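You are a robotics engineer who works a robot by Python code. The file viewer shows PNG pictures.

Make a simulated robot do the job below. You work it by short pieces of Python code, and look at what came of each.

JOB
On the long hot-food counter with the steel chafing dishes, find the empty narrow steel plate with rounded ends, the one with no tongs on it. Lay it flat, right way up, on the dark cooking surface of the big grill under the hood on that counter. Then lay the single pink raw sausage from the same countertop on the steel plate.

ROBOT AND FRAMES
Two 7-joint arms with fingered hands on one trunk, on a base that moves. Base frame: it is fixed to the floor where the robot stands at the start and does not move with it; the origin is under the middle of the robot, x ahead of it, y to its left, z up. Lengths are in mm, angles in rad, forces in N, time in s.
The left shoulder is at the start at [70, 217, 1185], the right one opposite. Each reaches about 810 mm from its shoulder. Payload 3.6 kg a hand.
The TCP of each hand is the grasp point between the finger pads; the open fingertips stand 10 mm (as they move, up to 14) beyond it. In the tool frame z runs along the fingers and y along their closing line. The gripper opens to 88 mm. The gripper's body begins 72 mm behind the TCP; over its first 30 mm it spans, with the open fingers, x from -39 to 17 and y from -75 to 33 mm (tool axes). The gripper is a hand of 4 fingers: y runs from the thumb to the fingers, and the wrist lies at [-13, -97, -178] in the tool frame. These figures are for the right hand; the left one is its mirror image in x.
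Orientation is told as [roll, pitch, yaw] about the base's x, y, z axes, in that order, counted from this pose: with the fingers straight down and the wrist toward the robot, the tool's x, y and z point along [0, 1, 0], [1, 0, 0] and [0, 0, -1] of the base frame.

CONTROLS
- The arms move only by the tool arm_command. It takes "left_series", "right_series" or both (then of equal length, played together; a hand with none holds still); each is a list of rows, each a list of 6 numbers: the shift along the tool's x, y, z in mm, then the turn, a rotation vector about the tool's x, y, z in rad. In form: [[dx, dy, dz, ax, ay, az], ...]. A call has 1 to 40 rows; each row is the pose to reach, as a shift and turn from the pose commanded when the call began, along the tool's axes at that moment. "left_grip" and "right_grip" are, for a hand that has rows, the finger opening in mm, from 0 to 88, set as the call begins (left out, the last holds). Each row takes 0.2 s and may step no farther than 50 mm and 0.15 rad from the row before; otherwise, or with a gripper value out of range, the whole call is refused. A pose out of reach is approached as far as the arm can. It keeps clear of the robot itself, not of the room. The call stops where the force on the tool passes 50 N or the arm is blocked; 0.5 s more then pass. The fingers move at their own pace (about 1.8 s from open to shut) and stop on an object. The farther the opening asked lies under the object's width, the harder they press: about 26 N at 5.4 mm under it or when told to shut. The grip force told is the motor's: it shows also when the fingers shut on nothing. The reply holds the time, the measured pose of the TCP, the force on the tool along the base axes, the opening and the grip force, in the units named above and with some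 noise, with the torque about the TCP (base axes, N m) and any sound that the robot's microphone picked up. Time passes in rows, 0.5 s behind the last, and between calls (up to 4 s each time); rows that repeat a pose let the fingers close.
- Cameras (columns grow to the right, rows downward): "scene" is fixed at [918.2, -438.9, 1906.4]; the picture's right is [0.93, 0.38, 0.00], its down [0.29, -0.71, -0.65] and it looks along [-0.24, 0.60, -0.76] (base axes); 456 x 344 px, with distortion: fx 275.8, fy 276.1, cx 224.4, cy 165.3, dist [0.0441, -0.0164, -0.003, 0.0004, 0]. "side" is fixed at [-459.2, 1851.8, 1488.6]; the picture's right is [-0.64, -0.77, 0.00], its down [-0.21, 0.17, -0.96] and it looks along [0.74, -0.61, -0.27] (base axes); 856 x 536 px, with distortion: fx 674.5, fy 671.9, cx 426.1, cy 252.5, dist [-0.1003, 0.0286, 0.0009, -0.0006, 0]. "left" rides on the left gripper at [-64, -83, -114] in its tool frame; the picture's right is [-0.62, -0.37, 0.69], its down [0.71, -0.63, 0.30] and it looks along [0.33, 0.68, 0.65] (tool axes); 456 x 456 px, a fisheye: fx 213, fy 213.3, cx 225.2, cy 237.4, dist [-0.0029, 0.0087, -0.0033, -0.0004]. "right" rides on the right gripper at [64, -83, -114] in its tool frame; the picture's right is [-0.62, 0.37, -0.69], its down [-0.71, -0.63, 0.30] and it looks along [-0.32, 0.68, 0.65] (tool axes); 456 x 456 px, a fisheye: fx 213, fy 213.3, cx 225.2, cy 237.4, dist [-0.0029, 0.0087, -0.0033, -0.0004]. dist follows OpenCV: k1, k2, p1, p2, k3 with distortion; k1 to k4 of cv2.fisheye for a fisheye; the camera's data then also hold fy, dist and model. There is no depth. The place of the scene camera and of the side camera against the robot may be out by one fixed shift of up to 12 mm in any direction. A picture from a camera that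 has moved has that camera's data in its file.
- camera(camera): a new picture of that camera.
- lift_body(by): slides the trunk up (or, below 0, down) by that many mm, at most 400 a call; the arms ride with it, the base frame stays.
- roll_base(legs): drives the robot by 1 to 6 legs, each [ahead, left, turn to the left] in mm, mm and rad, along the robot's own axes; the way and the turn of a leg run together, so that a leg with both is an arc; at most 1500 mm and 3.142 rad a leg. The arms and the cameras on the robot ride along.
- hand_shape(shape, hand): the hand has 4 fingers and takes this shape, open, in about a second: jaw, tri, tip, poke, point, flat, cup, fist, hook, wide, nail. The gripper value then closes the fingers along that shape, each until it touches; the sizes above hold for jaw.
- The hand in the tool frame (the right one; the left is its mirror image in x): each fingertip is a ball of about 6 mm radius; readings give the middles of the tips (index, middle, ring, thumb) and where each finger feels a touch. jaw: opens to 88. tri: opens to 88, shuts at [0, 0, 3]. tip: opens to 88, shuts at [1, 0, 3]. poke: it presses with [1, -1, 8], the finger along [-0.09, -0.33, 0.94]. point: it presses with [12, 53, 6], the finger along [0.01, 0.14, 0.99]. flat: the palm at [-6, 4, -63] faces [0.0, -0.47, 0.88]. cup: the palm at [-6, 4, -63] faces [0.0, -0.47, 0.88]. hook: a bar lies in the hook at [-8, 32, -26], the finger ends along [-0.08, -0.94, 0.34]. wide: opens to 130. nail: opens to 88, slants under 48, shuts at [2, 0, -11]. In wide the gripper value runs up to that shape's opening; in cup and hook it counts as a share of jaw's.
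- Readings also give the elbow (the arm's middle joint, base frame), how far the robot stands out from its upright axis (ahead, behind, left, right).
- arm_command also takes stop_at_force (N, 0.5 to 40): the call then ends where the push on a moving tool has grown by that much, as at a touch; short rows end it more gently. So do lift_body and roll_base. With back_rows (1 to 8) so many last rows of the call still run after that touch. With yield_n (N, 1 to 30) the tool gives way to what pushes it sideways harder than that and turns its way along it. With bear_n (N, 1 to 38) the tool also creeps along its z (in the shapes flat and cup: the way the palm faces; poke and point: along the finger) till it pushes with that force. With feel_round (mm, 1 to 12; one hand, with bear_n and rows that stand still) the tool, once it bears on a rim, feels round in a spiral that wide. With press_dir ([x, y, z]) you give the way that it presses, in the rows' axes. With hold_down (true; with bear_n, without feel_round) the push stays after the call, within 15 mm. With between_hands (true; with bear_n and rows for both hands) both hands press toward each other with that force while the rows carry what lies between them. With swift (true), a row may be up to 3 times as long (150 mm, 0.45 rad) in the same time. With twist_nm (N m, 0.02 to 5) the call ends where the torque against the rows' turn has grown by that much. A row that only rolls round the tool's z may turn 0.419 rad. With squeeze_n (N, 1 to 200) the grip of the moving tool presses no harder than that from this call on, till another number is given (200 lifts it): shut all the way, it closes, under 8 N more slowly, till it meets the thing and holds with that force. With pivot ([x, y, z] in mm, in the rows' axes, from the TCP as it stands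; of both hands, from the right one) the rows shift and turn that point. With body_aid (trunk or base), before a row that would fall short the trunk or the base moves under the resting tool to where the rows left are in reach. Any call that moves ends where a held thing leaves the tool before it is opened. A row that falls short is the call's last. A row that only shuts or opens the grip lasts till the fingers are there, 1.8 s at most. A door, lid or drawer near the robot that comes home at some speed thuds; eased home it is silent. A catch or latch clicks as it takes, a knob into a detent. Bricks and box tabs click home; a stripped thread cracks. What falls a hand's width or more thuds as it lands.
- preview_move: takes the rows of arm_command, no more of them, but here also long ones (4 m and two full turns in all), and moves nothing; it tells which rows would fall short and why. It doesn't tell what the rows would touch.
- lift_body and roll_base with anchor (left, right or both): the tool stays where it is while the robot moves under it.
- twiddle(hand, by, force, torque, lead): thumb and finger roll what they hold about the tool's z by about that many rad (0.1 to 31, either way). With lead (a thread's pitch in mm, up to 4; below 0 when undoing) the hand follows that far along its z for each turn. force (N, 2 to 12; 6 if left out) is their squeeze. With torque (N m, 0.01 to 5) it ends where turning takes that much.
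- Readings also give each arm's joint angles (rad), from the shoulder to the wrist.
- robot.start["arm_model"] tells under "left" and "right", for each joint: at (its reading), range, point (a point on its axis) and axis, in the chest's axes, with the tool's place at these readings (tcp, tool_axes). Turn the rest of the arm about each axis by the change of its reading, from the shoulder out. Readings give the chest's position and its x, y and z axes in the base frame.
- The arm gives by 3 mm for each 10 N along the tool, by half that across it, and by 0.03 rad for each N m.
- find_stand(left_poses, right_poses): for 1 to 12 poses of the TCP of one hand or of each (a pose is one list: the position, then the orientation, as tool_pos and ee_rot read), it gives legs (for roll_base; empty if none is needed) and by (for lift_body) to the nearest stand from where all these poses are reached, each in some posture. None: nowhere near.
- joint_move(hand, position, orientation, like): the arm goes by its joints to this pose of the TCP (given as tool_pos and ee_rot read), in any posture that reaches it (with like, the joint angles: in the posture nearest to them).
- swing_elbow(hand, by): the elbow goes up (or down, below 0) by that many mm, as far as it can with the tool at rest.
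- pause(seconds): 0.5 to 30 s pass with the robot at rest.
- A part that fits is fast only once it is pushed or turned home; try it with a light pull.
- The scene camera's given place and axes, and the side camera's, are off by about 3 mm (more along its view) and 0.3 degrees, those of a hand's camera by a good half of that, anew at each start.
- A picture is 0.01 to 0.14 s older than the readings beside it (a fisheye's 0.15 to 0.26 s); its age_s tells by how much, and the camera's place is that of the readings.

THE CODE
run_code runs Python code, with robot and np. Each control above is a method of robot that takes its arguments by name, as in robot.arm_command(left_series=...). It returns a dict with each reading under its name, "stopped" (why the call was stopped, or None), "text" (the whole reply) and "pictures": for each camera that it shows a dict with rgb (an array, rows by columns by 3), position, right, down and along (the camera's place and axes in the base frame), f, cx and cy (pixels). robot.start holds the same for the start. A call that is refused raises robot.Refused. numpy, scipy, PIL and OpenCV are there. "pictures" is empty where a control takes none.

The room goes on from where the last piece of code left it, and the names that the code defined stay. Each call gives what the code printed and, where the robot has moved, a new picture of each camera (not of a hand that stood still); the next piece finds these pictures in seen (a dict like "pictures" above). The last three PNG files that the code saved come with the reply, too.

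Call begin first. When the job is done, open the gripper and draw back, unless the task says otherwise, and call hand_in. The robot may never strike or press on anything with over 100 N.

Request:
begin()

```text
The code runs in /workdir/runs/start0.
time_s: 0.0
left_tool_pos: [506.6, 286.0, 1096.3]
left_ee_rot: [-0.003, 0.001, 0.0]
left_wrist_force: [0.7, 0.8, 0.4]
left_ft_torque: [0.0, -0.03, -0.01]
left_grip_width: 87.6
left_grip_force: 0.1
left_shape: jaw
left_fingertips: [[-4.2, 48.5, 1.6], [9.0, 49.9, 3.0], [22.6, 49.8, -0.4], [-0.3, -50.5, 1.3]]
left_joint angles: [0.953, 1.239, -0.607, 2.063, 1.161, -1.484, 0.66]
left_elbow: [170.7, 473.2, 1140.1]
right_tool_pos: [465.5, -179.6, 1114.9]
right_ee_rot: [0.002, 0.0, 0.001]
right_wrist_force: [-0.3, -0.3, 0.2]
right_ft_torque: [0.03, 0.01, 0.04]
right_grip_width: 87.6
right_grip_force: 0.1
right_shape: jaw
right_fingertips: [[5.7, 48.8, 2.2], [-8.1, 50.1, 3.1], [-22.4, 50.2, -0.6], [0.2, -49.6, 1.1]]
right_joint angles: [1.485, 1.119, -1.115, 2.231, -1.939, 1.581, -2.103]
right_elbow: [214.9, -455.0, 1185.1]
trunk travel left (down, up): [-675.0, 265.0]
robot x, y, heading: [0.3, 1.3, -0.002]
stands out: [570.0, 322.0, 549.0, 526.0]
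chest position: [-0.9, -0.1, 1184.5]
chest axes: [[1.0, 0.0, 0.0001], [0.0, 1.0, 0.0], [-0.0001, 0.0, 1.0]]
at 0 s; pictures: scene, right, left, side
```

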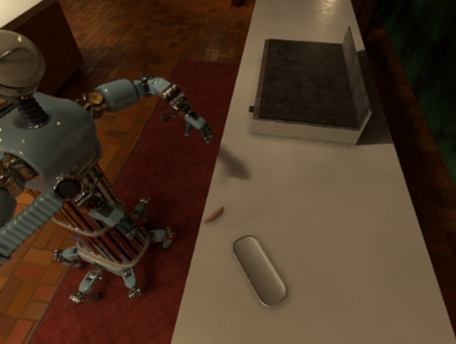

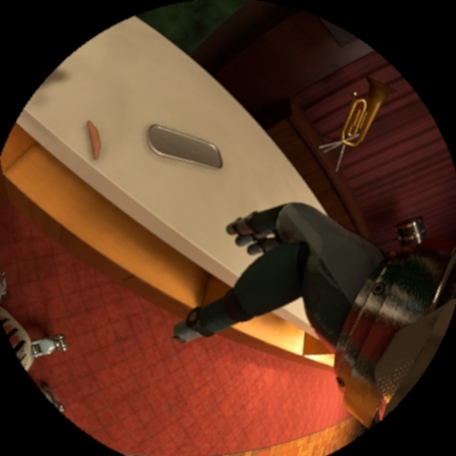

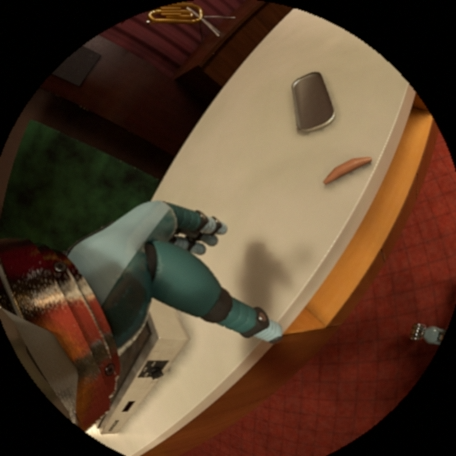

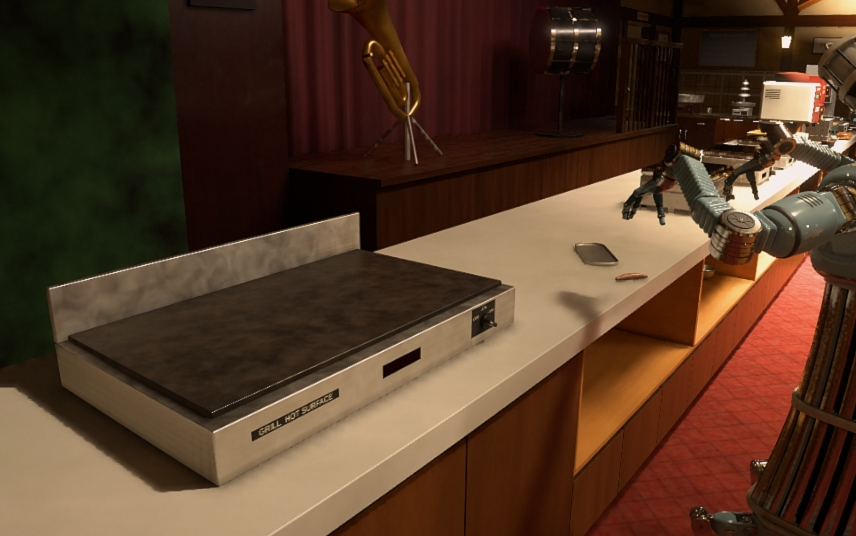

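```python
import numpy as np, cv2, json
from PIL import Image
st = robot.start
print(st.keys())
for k,p in st['pictures'].items():
    print(k, {a:(b if a!='rgb' else b.shape) for a,b in p.items()})
print(st['arm_model'])
def up(img, box, s, name):
    x0,y0,x1,y1=box
    im=Image.fromarray(img[y0:y1,x0:x1]).resize(((x1-x0)*s,(y1-y0)*s),Image.BICUBIC)
    im.save(name)
P=st['pictures']
up(P['scene']['rgb'],(0,0,456,344),3,'a.png')
up(P['side']['rgb'],(500,100,856,336),4,'b.png')
up(P['right']['rgb'],(40,60,280,240),5,'c.png')
```

```text
dict_keys(['stopped', 'text', 'time_s', 'left_tool_pos', 'left_ee_rot', 'left_wrist_force', 'left_ft_torque', 'left_grip_width', 'left_grip_force', 'left_shape', 'left_fingertips', 'left_joint angles', 'left_elbow', 'right_tool_pos', 'right_ee_rot', 'right_wrist_force', 'right_ft_torque', 'right_grip_width', 'right_grip_force', 'right_shape', 'right_fingertips', 'right_joint angles', 'right_elbow', 'trunk travel left (down, up)', 'robot x, y, heading', 'stands out', 'chest position', 'chest axes', 'pictures', 'arm_model'])
scene {'position': array([ 918.2, -438.9, 1906.4]), 'right': array([0.927 , 0.3751, 0.    ]), 'down': array([ 0.2859, -0.7065, -0.6474]), 'along': array([-0.2429,  0.6002, -0.7621]), 'f': 275.8, 'cx': 224.4, 'cy': 165.3, 'fy': 276.1, 'dist': array([ 0.0441, -0.0164, -0.003 ,  0.0004,  0.    ]), 'model': 'radial', 'age_s': 0.037, 'rgb': (344, 456, 3)}
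right {'position': array([ 381.5, -114.2, 1228.2]), 'right': array([ 0.3687, -0.6209,  0.6917]), 'down': array([-0.6305, -0.7139, -0.3047]), 'along': array([ 0.6831, -0.3238, -0.6547]), 'f': 213.0, 'cx': 225.2, 'cy': 237.4, 'fy': 213.3, 'dist': array([-0.0029,  0.0087, -0.0033, -0.0004]), 'model': 'fisheye', 'age_s': 0.195, 'rgb': (456, 456, 3)}
left {'position': array([ 424.4,  221.9, 1210.3]), 'right': array([-0.3677, -0.6219, -0.6913]), 'down': array([-0.6308,  0.7131, -0.3059]), 'along': array([ 0.6832,  0.3236, -0.6546]), 'f': 213.0, 'cx': 225.2, 'cy': 237.4, 'fy': 213.3, 'dist': array([-0.0029,  0.0087, -0.0033, -0.0004]), 'model': 'fisheye', 'age_s': 0.24, 'rgb': (456, 456, 3)}
side {'position': array([-459.2, 1851.8, 1488.6]), 'right': array([-0.6373, -0.7706,  0.    ]), 'down': array([-0.2072,  0.1714, -0.9632]), 'along': array([ 0.7422, -0.6139, -0.2689]), 'f': 674.5, 'cx': 426.1, 'cy': 252.5, 'fy': 671.9, 'dist': array([-0.1003,  0.0286,  0.0009, -0.0006,  0.    ]), 'model': 'radial', 'age_s': 0.039, 'rgb': (536, 856, 3)}
{'left': {'at': [0.95365, 1.23918, -0.60668, 2.06263, 1.16012, -1.48405, 0.66008], 'range': [[-1.15192, 2.96706], [-0.40143, 2.56563], [-2.56563, 2.56563], [0.03491, 2.51327], [-2.86234, 2.86234], [-2.00713, 2.00713], [-3.00197, 3.00197]], 'point': [[70.1, 149.1, 0.0], [70.1, 217.2, 0.0], [92.2, 295.8, -15.7], [170.4, 473.9, -41.8], [260.2, 432.6, 0.1], [409.7, 298.7, 88.8], [442.8, 298.6, 44.9]], 'axis': [[0.0, -1.0, 0.0], [0.5788, 0.0, 0.8155], [-0.2654, -0.9455, 0.1884], [0.3034, -0.2674, -0.9146], [-0.6813, 0.6101, -0.4044], [-0.4896, -0.7905, -0.3678], [-0.6011, 0.0005, 0.7991]], 'slides': [False, False, False, False, False, False, False], 'tcp': [506.4, 285.9, -89.0], 'tool_axes': [[-0.0005, 1.0, -0.001], [1.0, 0.0005, -0.0008], [-0.0008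, -0.001, -1.0]]}, 'right': {'at': [1.48475, 1.11911, -1.11457, 2.23018, -1.93941, 1.58197, -2.10382], 'range': [[-1.15192, 2.96706], [-0.40143, 2.56563], [-2.56563, 2.56563], [0.03491, 2.51327], [-2.86234, 2.86234], [-2.00713, 2.00713], [-3.00197, 3.00197]], 'point': [[70.1, -149.2, 0.0], [70.1, -217.2, 0.0], [106.3, -292.0, -3.1], [215.2, -455.2, 0.4], [281.5, -380.0, 38.6], [369.2, -191.0, 107.8], [402.3, -191.0, 63.9]], 'axis': [[0.0, -1.0, 0.0], [-0.086, 0.0, -0.9963], [0.4349, -0.8997, -0.0376], [-0.3177, -0.1923, 0.9285], [0.3995, 0.8609, 0.3151], [-0.6877, 0.5087, -0.518], [0.6017, 0.0001, -0.7987]], 'slides': [False, False, False, False, False, False, False], 'tcp': [466.1, -178.4, -70.0], 'tool_axes': [[0.0004, 1.0, 0.0004], [1.0, -0.0004, -0.0002], [-0.0002, 0.0004, -1.0]]}}
at 0 s; pictures: a.png, b.png, c.png
```

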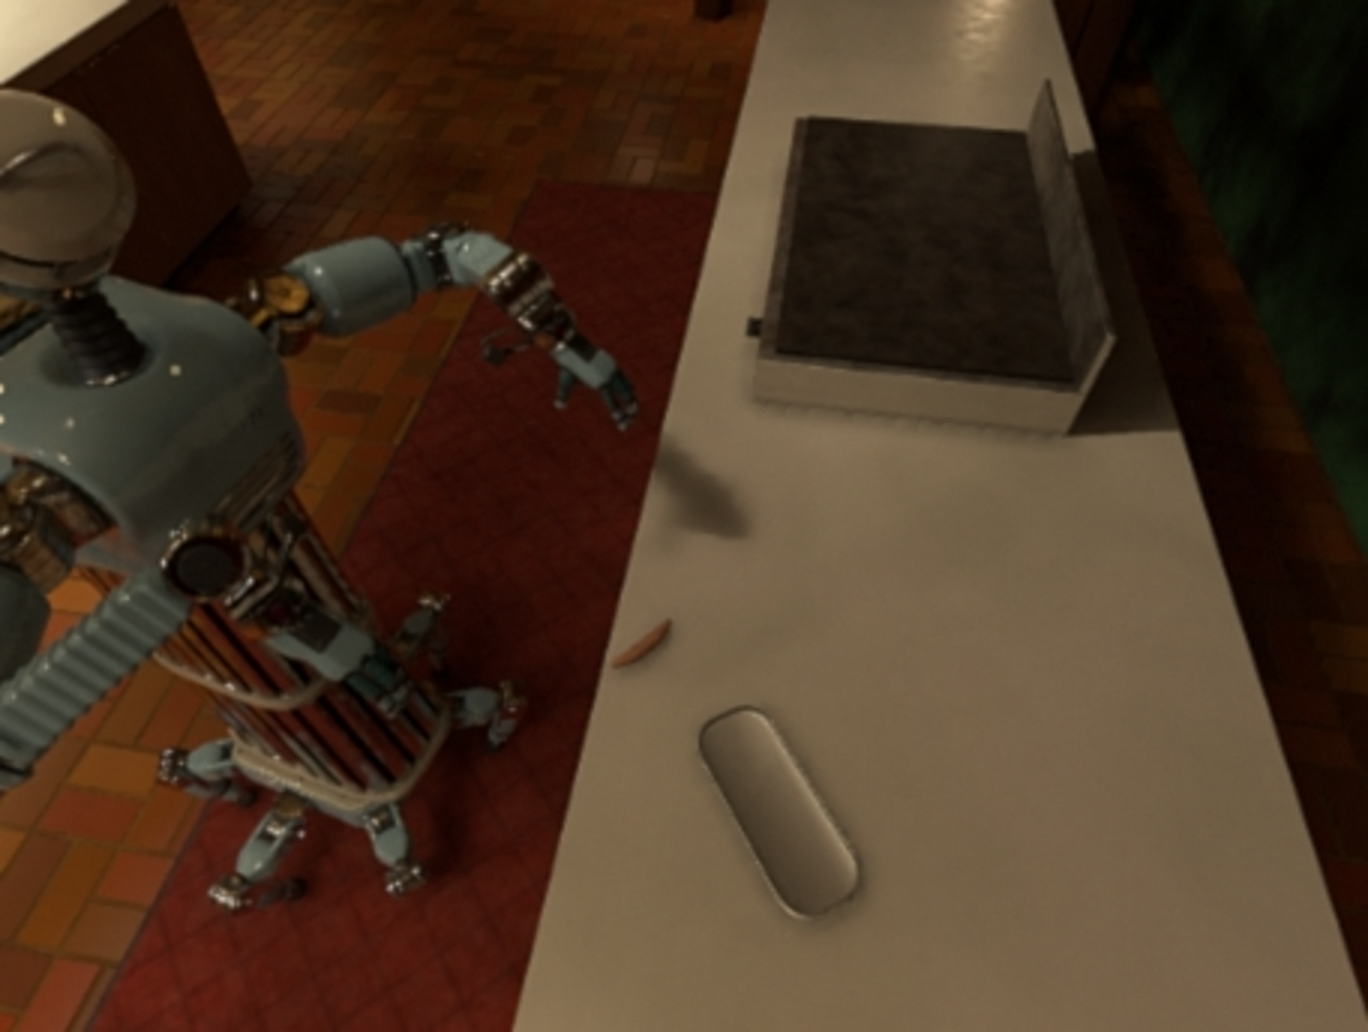

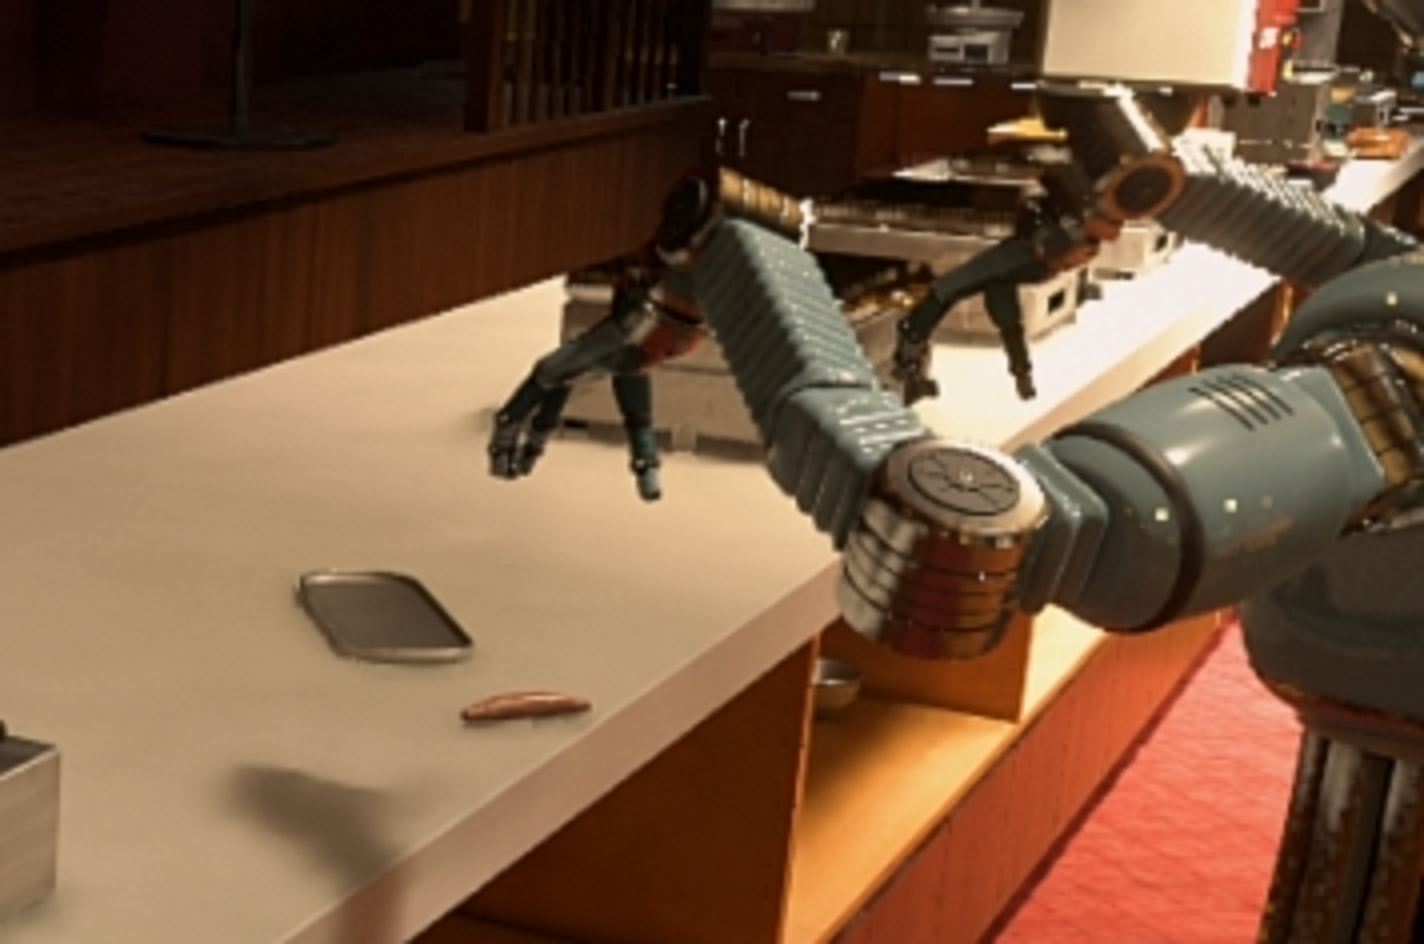

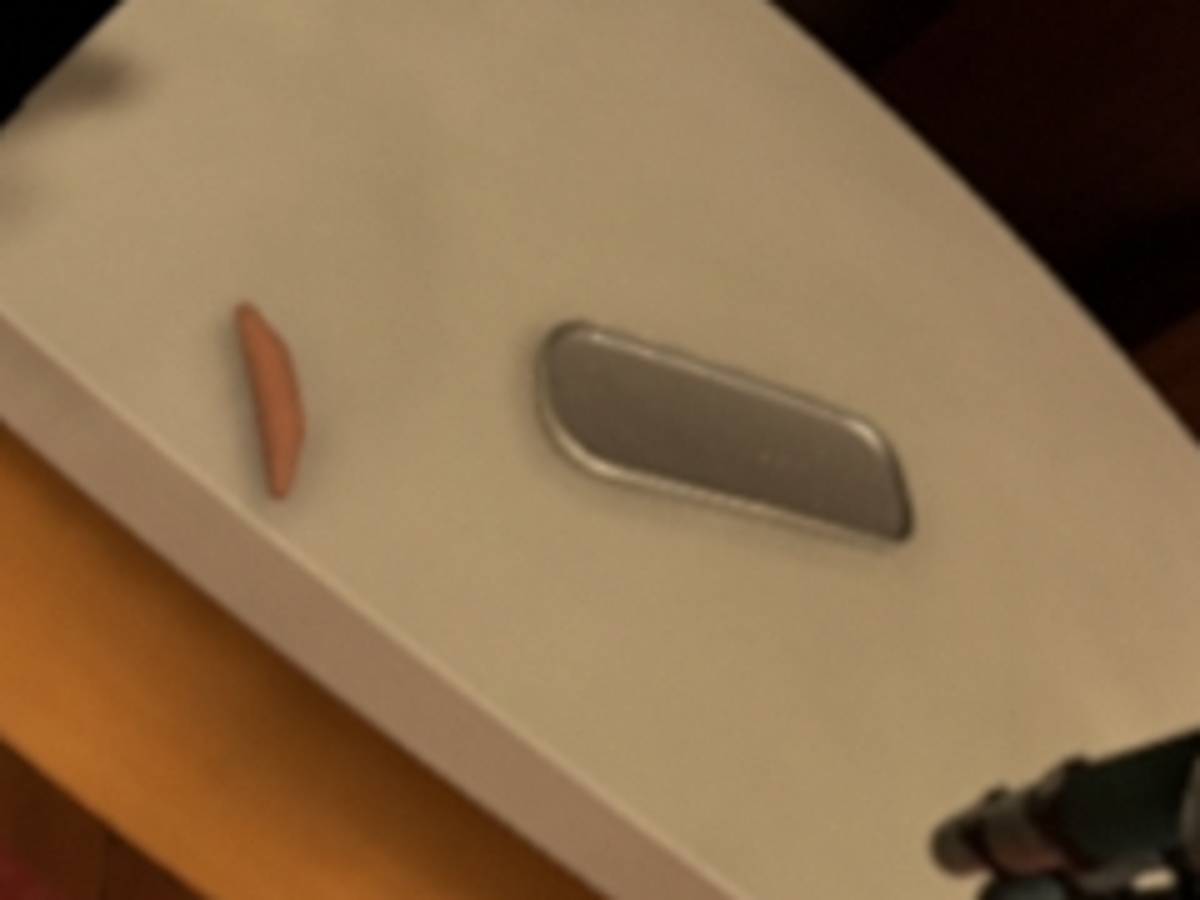

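```python
from scipy.spatial.transform import Rotation as Rot
def Kmat(c): return np.array([[c['f'],0,c['cx']],[0,c['fy'],c['cy']],[0,0,1.]])
def Rc(c): return np.array([c['right'],c['down'],c['along']]).T
def ray(c,u,v):
    p=np.array([[[u,v]]],float)
    if c['model']=='fisheye':
        x=(u-c['cx'])/c['f']; y=(v-c['cy'])/c['fy']; rd=np.hypot(x,y); k=c['dist']; th=rd
        for i in range(20): th=rd/(1+k[0]*th**2+k[1]*th**4+k[2]*th**6+k[3]*th**8)
        d=np.array([x/rd*np.sin(th),y/rd*np.sin(th),np.cos(th)])
    else:
        q=cv2.undistortPoints(p,Kmat(c),np.array(c['dist']))[0,0]; d=np.array([q[0],q[1],1.])
    d=Rc(c)@d
    return np.array(c['position'],float),d/np.linalg.norm(d)
def proj(c,X):
    X=np.atleast_2d(np.array(X,float)); Y=(X-c['position'])@Rc(c)
    if c['model']=='fisheye':
        r=np.hypot(Y[:,0],Y[:,1]); th=np.arctan2(r,Y[:,2]); k=c['dist']
        td=th*(1+k[0]*th**2+k[1]*th**4+k[2]*th**6+k[3]*th**8)
        return np.c_[c['cx']+c['f']*td*Y[:,0]/r, c['cy']+c['fy']*td*Y[:,1]/r]
    return cv2.projectPoints(Y.reshape(-1,1,3),np.zeros(3),np.zeros(3),Kmat(c),np.array(c['dist']))[0][:,0]
def onz(c,u,v,z):
    o,d=ray(c,u,v); return o+d*(z-o[2])/d[2]
def tri(obs):
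    A=np.zeros((3,3));b=np.zeros(3);rs=[]
    for c,u,v in obs:
        o,d=ray(c,u,v);M=np.eye(3)-np.outer(d,d);A+=M;b+=M@o;rs.append((o,M))
    X=np.linalg.solve(A,b)
    return X.round(1),[round(float(np.linalg.norm(M@(X-o))),1) for o,M in rs]
def px(x,y,box,s): return (box[0]+(x+.5)/s-.5, box[1]+(y+.5)/s-.5)
sc,sd,rr,ll=P['scene'],P['side'],P['right'],P['left']
A=lambda x,y:(sc,)+px(x,y,(0,0),3)
B=lambda x,y:(sd,)+px(x,y,(500,100),4)
C=lambda x,y:(rr,)+px(x,y,(40,60),5)
print('saus tip1',tri([A(669,622),B(462,716),C(243,305),(ll,325,182)]))
print('saus tip2',tri([A(614,665),B(590,706),C(280,495),(ll,371,160)]))
print('plate c',tri([A(779,811),B(385,615),C(725,432),(ll,313,102)]))
print('grill top near right',tri([A(776,352),(sd,501,281)]))
print('grill top near left',tri([A(808,118),(sd,211,413)]))
print('grill top far left',tri([A(1028,132),(sd,68,337)]))
print('grill top far right',tri([A(1076,383),(sd,361,249)]))
print('grill base near right',tri([A(755,400),(sd,514,322)]))
print('splash right top',tri([A(1114,337),(sd,359,213)]))
print('splash left top',tri([A(1048,80),(sd,48,288)]))
```

```text
saus tip1 (array([676.1, 150.5, 862.3]), [8.9, 7.5, 4.4, 5.4])
saus tip2 (array([628.1,  54.9, 861.9]), [8.5, 4.3, 7.2, 2.2])
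plate c (array([896.5, -40. , 852.7]), [3.0, 4.6, 2.9, 6.1])
grill top near right (array([659.6, 680. , 963.9]), [2.1, 2.1])
grill top near left (array([ 471.2, 1517. ,  967.9]), [0.4, 0.4])
grill top far left (array([ 962. , 1624.7,  966.6]), [3.6, 3.6])
grill top far right (array([1144. ,  778. ,  965.8]), [3.2, 3.2])
grill base near right (array([633.4, 659. , 857.4]), [1.1, 1.1])
splash right top (array([1162. ,  770.1, 1071.6]), [4.0, 4.0])
splash left top (array([ 967.8, 1645.6, 1074.3]), [2.6, 2.6])
at 0 s; pictures: none, as the robot has not moved
```

```python
def ortho(c,x0,x1,y0,y1,z,res=1.0,grid=50,gain=1.0):
    # picture: up = +x, left = +y
    xs=np.arange(x1,x0,-res); ys=np.arange(y1,y0,-res)
    Yg,Xg=np.meshgrid(ys,xs)
    uv=proj(c,np.c_[Xg.ravel(),Yg.ravel(),np.full(Xg.size,z)]).astype(np.float32)
    im=cv2.remap(c['rgb'],uv[:,0].reshape(Xg.shape),uv[:,1].reshape(Xg.shape),cv2.INTER_CUBIC)
    im=np.clip(im.astype(float)*gain,0,255).astype(np.uint8)
    if grid:
        ov=im.copy()
        for x in np.arange(np.ceil(x0/grid)*grid,x1,grid):
            r=int(round((x1-x)/res)); cv2.line(ov,(0,r),(im.shape[1],r),(0,255,255),1)
        for y in np.arange(np.ceil(y0/grid)*grid,y1,grid):
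            r=int(round((y1-y)/res)); cv2.line(ov,(r,0),(r,im.shape[0]),(0,255,255),1)
        im=cv2.addWeighted(im,.75,ov,.25,0)
        for x in np.arange(np.ceil(x0/grid)*grid,x1,grid):
            r=int(round((x1-x)/res)); cv2.putText(im,str(int(x)),(2,r-2),0,.4,(255,255,0),1)
        for y in np.arange(np.ceil(y0/grid)*grid,y1,grid):
            r=int(round((y1-y)/res)); cv2.putText(im,str(int(y)),(r+2,12),0,.4,(255,255,0),1)
    return im
ims=[ortho(c,550,1100,-250,250,858,0.8,gain=1.3) for c in (sc,sd,rr,ll)]
Image.fromarray(np.vstack([np.hstack(ims[:2]),np.hstack(ims[2:])])).save('a.png')
Image.fromarray(ortho(sc,200,1500,-400,1800,850,2,100,1.5)).save('b.png')
```

```text
at 0 s; pictures: a.png, b.png
```

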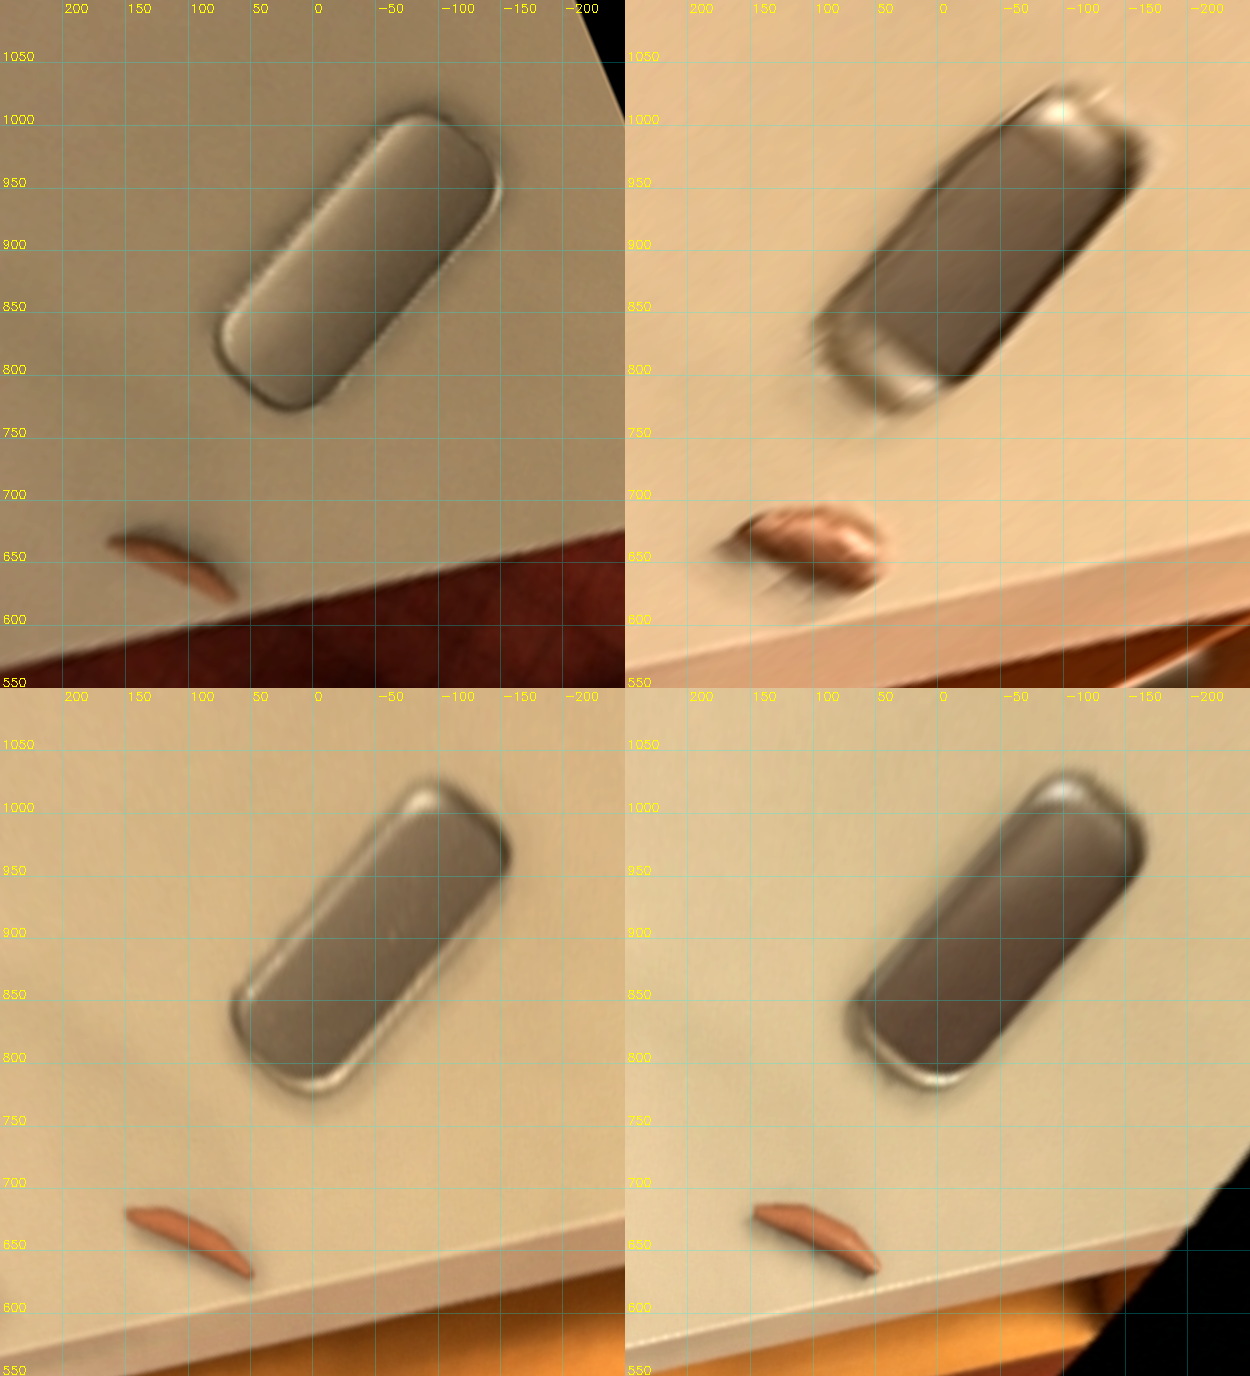

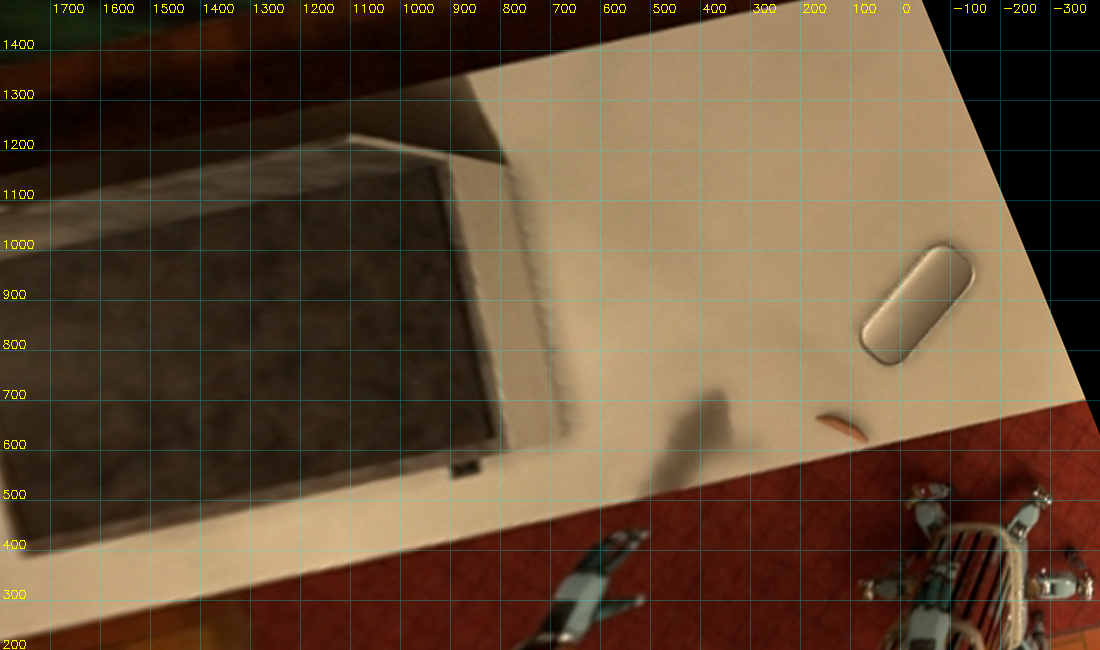

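```python
for p in [(508,690),(497,738),(435,600),(405,885),(230,900),(170,765)]:
    print(p, onz(*A(*p),40).round(), onz(*A(*p),100).round())
print('edge', [onz(*A(*p),852).round() for p in [(513,1030),(612,630),(700,290),(765,10)]])
print('edge rr',[onz(*C(*p),855).round() for p in [(5,310),(300,560),(745,897)]])
print('cabinet foot side', [onz(sd,u,v,0).round() for u,v in [(810,255),(750,335),(600,520)]])
up(np.clip(sd['rgb']*1.5,0,255).astype(np.uint8),(400,240,856,536),3,'a.png')
up(np.clip(ll['rgb']*1.3,0,255).astype(np.uint8),(0,0,456,456),3,'b.png')
print(robot.find_stand(right_poses=[[900,-43,860,0,0,0.85],[900,-43,1080,0,0,0.85]]))
```

```text
(508, 690) [178. 298.  40.] [202. 275. 100.]
(497, 738) [215. 180.  40.] [238. 160. 100.]
(435, 600) [-133.  456.   40.] [-99. 428. 100.]
(405, 885) [ 201. -174.   40.] [ 224. -183.  100.]
(230, 900) [-118. -331.   40.] [ -85. -335.  100.]
(170, 765) [-445. -153.   40.] [-401. -162.  100.]
edge [array([ 703., -369.,  852.]), array([594., 119., 852.]), array([418., 942., 852.]), array([  82., 2406.,  852.])]
edge rr [array([581., 205., 855.]), array([620.,  20., 855.]), array([ 677., -221.,  855.])]
cabinet foot side [array([ 1545., -3979.,     0.]), array([ 1077., -1858.,     0.]), array([645., 168.,   0.])]
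{'stopped': None, 'text': 'legs: [[225.0, 0.0, 0.0], [0.0, 0.0, 0.524]]\nby: 0.0', 'legs': [[225.0, 0.0, 0.0], [0.0, 0.0, 0.524]], 'by': 0.0, 'pictures': {}}
at 0 s; pictures: scene, side, a.png, b.png
```

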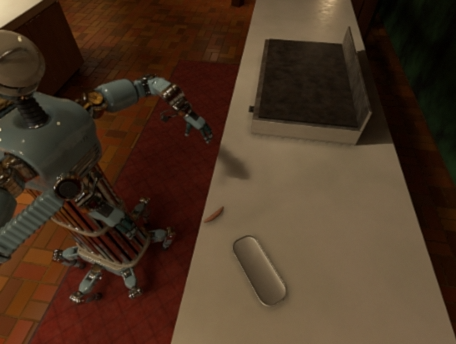

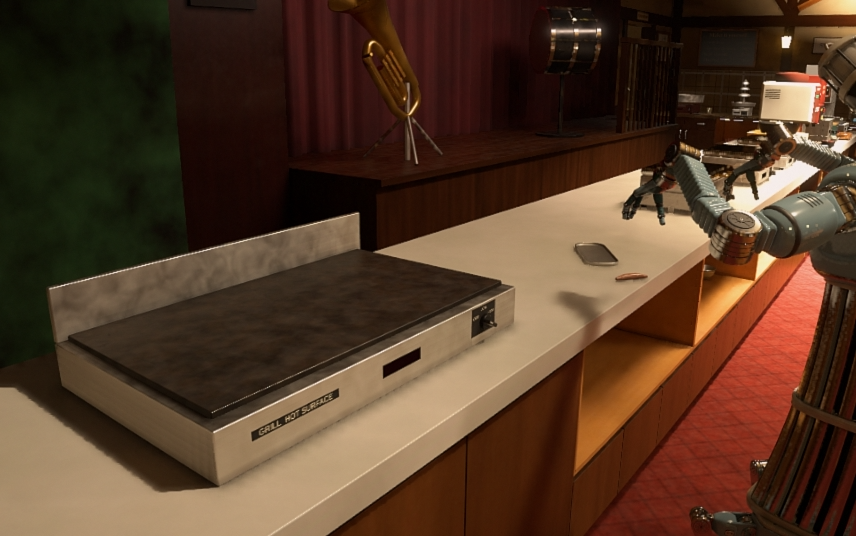

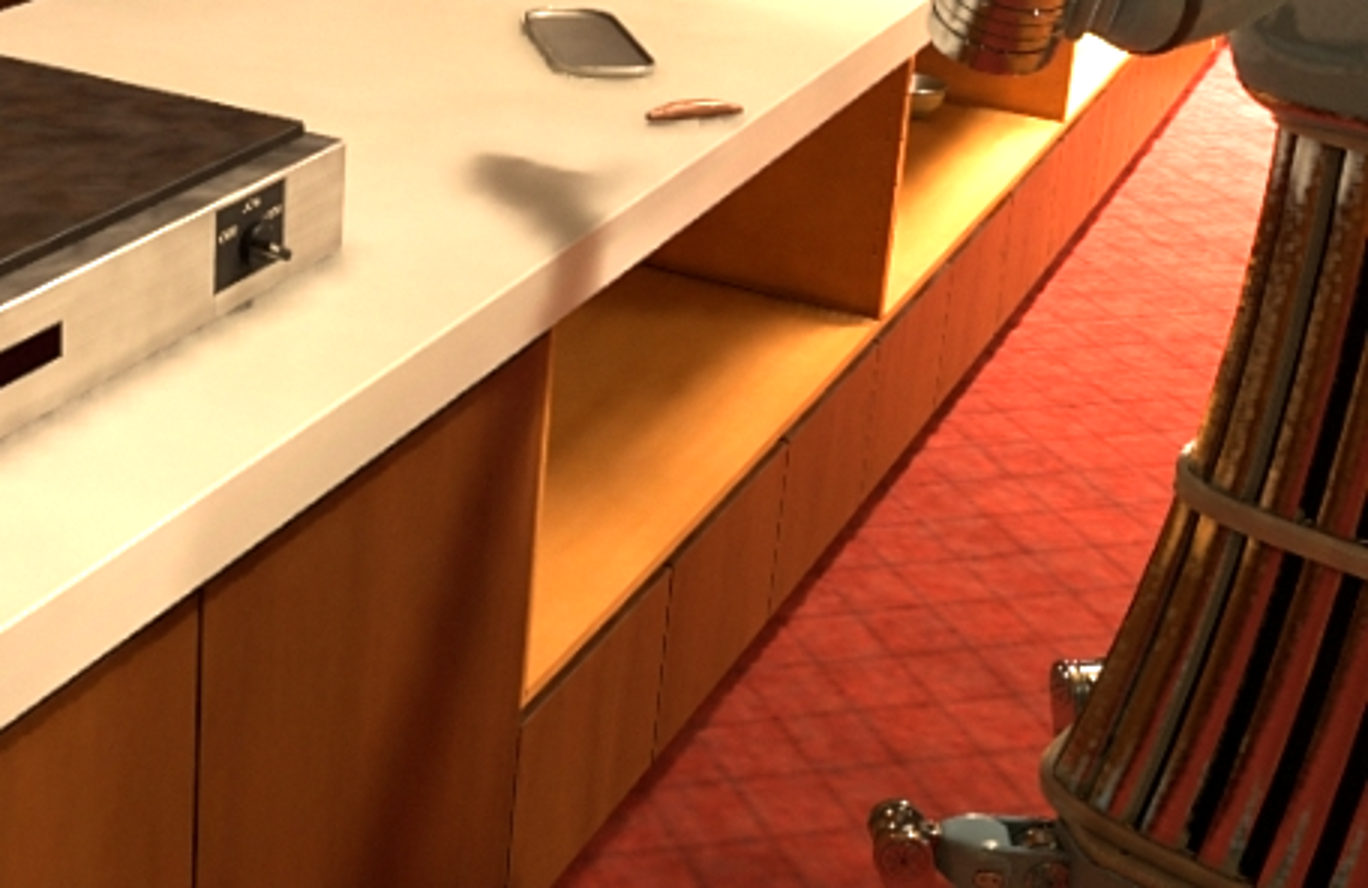

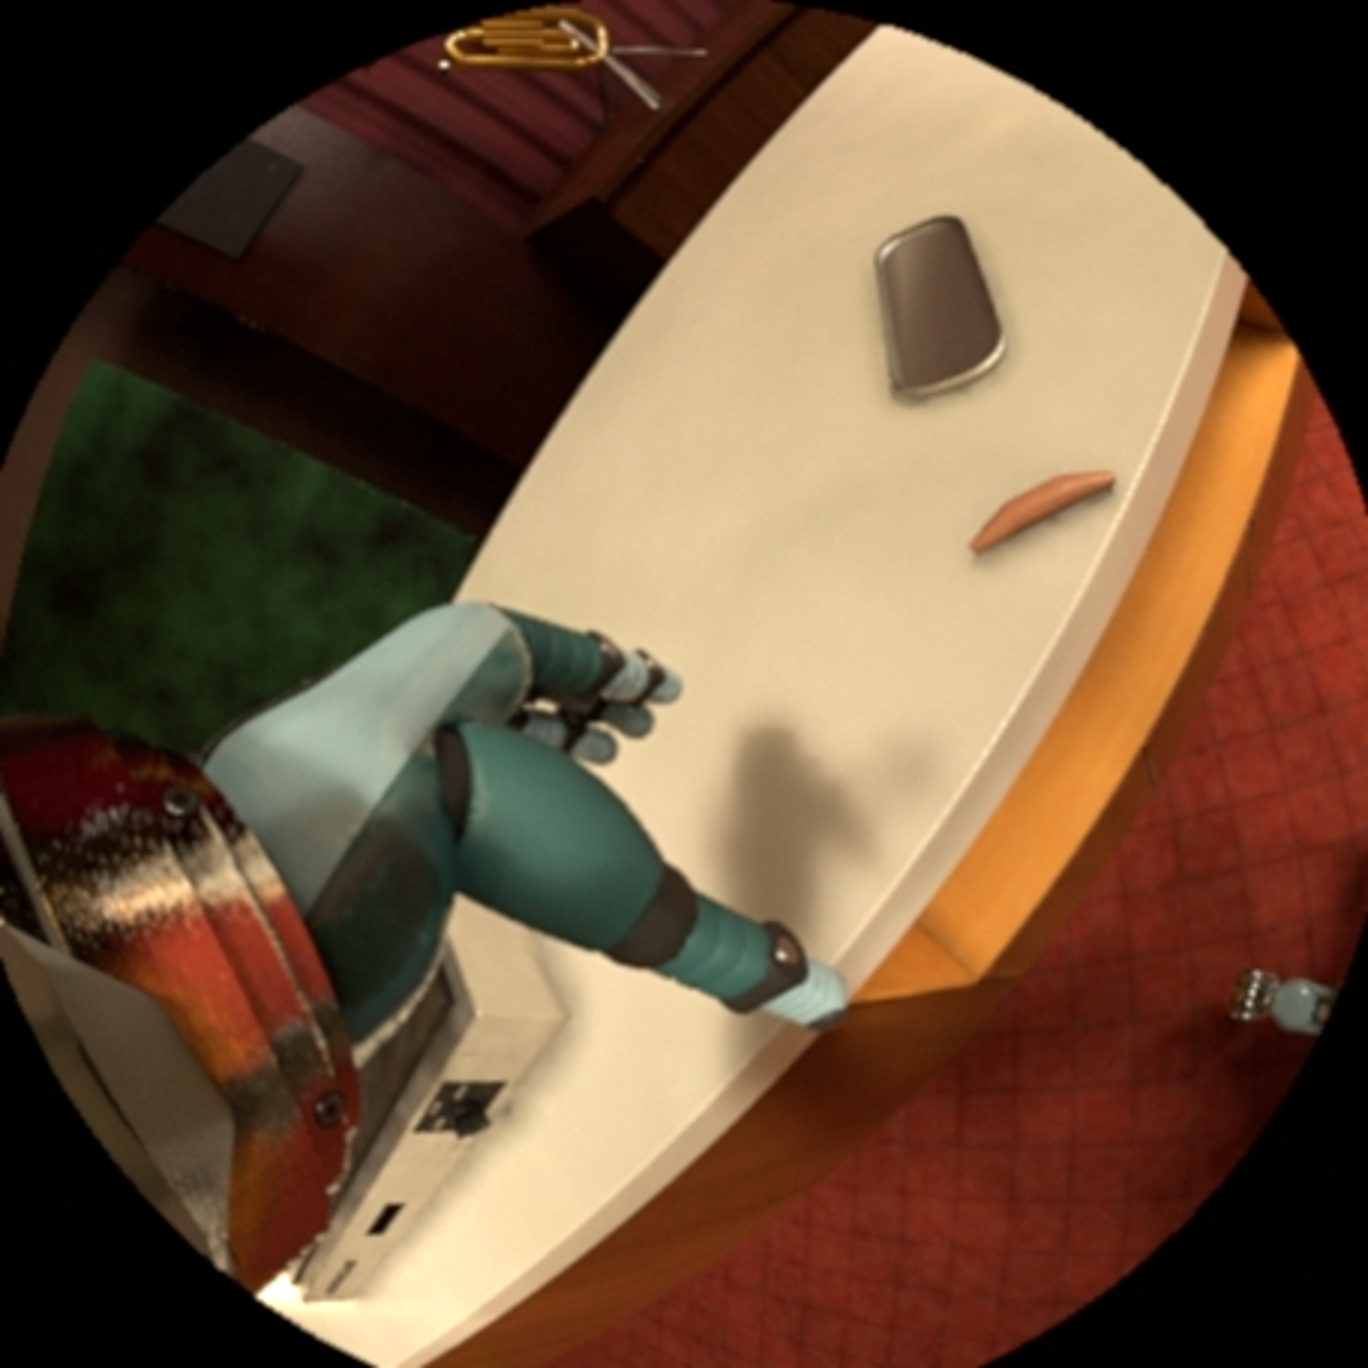

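```python
R0=np.array([[0,1,0],[1,0,0],[0,0,-1.]]).T
def Rof(rpy): return Rot.from_euler('xyz',rpy).as_matrix()@R0
last=dict(st)
def upd(r):
    global last
    last.update({k:v for k,v in r.items() if k!='pictures'}); return r
def pose(h): return np.array(last[h+'_tool_pos'],float),Rof(last[h+'_ee_rot'])
def rows_to(h,pos,R=None,step=30,astep=0.1,hold=0,n=None):
    p,Rn=pose(h)
    d=Rn.T@(np.array(pos,float)-p)
    a=np.zeros(3) if R is None else Rot.from_matrix(Rn.T@R).as_rotvec()
    if n is None: n=int(max(1,np.ceil(np.linalg.norm(d)/step),np.ceil(np.linalg.norm(a)/astep)))
    rows=[list(np.r_[d,a]*(i+1)/n) for i in range(n)]
    return [[float(x) for x in r] for r in rows+[rows[-1]]*hold]
def show(r,h='right'):
    print('t',r.get('time_s'),'stopped',r['stopped'])
    for k in ['tool_pos','ee_rot','wrist_force','ft_torque','grip_width','grip_force','elbow','joint angles']:
        print('  ',k,r.get(h+'_'+k),end=';')
    print()
    known=set(st.keys())
    for k,v in r.items():
        if k not in known: print('   ',k,v)
def goto(h,pos,R=None,step=30,astep=0.1,hold=0,grip=None,n=None,quiet=False,**kw):
    a={h+'_series':rows_to(h,pos,R,step,astep,hold,n)}
    if grip is not None: a[h+'_grip']=grip
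    r=upd(robot.arm_command(**a,**kw))
    if not quiet: show(r,h)
    return r
def cam(n):
    r=robot.camera(camera=n); return r['pictures'][n]
r=upd(robot.roll_base(legs=[[0,0,0.214],[230,-60,0]]))
print(r['text'])
```

```text
time_s: 5.8
left_tool_pos: [670.2, 379.2, 1097.1]
left_ee_rot: [-0.003, 0.0, 0.217]
left_wrist_force: [-0.4, -0.9, -1.1]
left_ft_torque: [-0.01, -0.05, 0.01]
left_grip_width: 87.6
left_grip_force: 0.0
left_shape: jaw
left_fingertips: [[-4.2, 48.5, 1.6], [9.0, 49.9, 3.0], [22.6, 49.8, -0.4], [-0.3, -50.5, 1.3]]
left_joint angles: [0.953, 1.239, -0.606, 2.063, 1.161, -1.485, 0.66]
left_elbow: [303.4, 489.9, 1142.0]
right_tool_pos: [730.7, -82.3, 1116.9]
right_ee_rot: [-0.001, -0.001, 0.217]
right_wrist_force: [0.4, -0.5, -0.3]
right_ft_torque: [-0.02, -0.03, -0.02]
right_grip_width: 87.6
right_grip_force: 0.0
right_shape: jaw
right_fingertips: [[5.7, 48.8, 2.2], [-8.1, 50.1, 3.1], [-22.4, 50.2, -0.6], [0.2, -49.6, 1.1]]
right_joint angles: [1.484, 1.119, -1.114, 2.231, -1.939, 1.581, -2.103]
right_elbow: [547.5, -409.5, 1185.1]
trunk travel left (down, up): [-675.0, 265.0]
robot x, y, heading: [238.4, -9.9, 0.218]
stands out: [569.0, 321.0, 550.0, 524.0]
chest position: [237.6, -8.0, 1185.3]
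chest axes: [[0.9765, 0.2155, 0.0008], [-0.2155, 0.9765, -0.0012], [-0.001, 0.001, 1.0]]
at 6 s; pictures: scene, right, left, side
```

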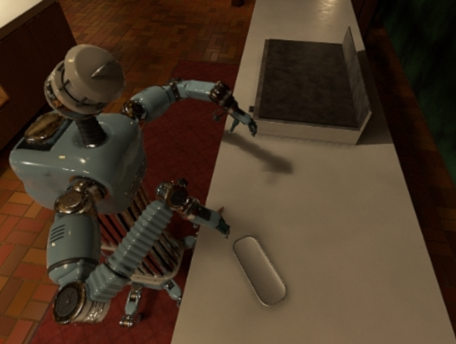

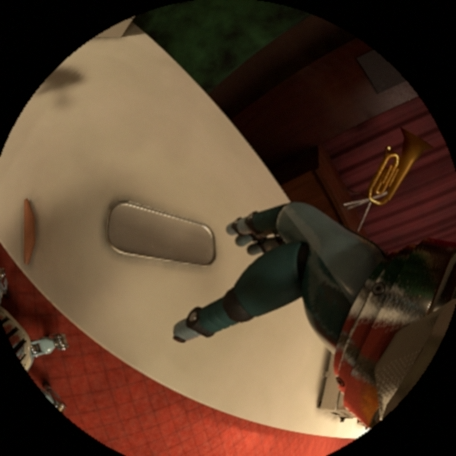

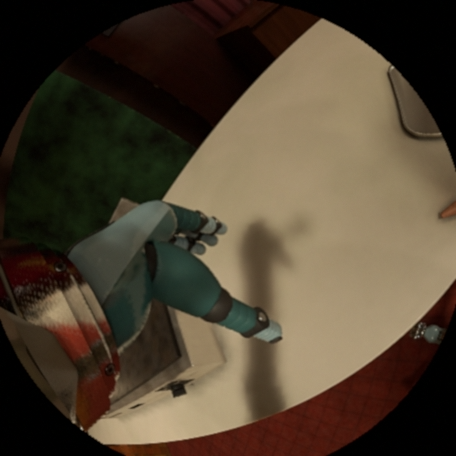

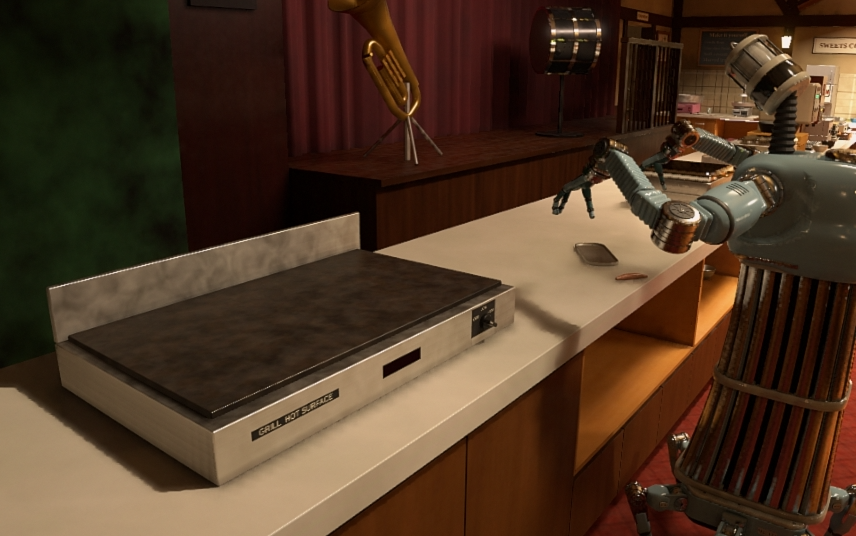

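```python
V=[P['right'],seen['right']]
Rg=Rof([0,0,0.85])
print(robot.preview_move(right_series=rows_to('right',[900,-43,862],Rg,n=6))['text'])
r=goto('right',[880,-65,1000],Rg,step=25,astep=0.08,hold=2)
c=cam('right');V.append(c)
up(c['rgb'],(0,0,456,456),3,'a.png')
```

```text
right hand would fall short: row 6 (row 6: joint 7 at its end (1 is at the shoulder); short by 33.0 mm and 0.07 rad; another posture of the arm reaches the last pose; with body_aid the robot looks for a place from which the rows are in reach)
right fingertips at the last pose, as now bent (base frame): [[929.0, -3.0, 858.0], [940.0, -12.0, 857.0], [951.0, -21.0, 860.0], [868.0, -81.0, 859.0]]
t 8.5 stopped None
   tool_pos [864.2, -66.7, 1011.5];   ee_rot [0.003, 0.0, 0.772];   wrist_force [-0.7, -0.7, 0.6];   ft_torque [0.03, 0.03, -0.02];   grip_width 87.6;   grip_force 0.1;   elbow [575.7, -373.3, 1188.3];   joint angles [1.56, 0.97, -1.553, 1.637, -1.655, 0.941, -3.005];
    right hand out of reach, approached as far as the arm can row 8 (row 8: joint 7 at its end (1 is at the shoulder); short by 22.0 mm and 0.07 rad)
    right joints allow a turn about the tool's z of [2.793, 0.0]
at 9 s; pictures: scene, right, side, a.png
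```

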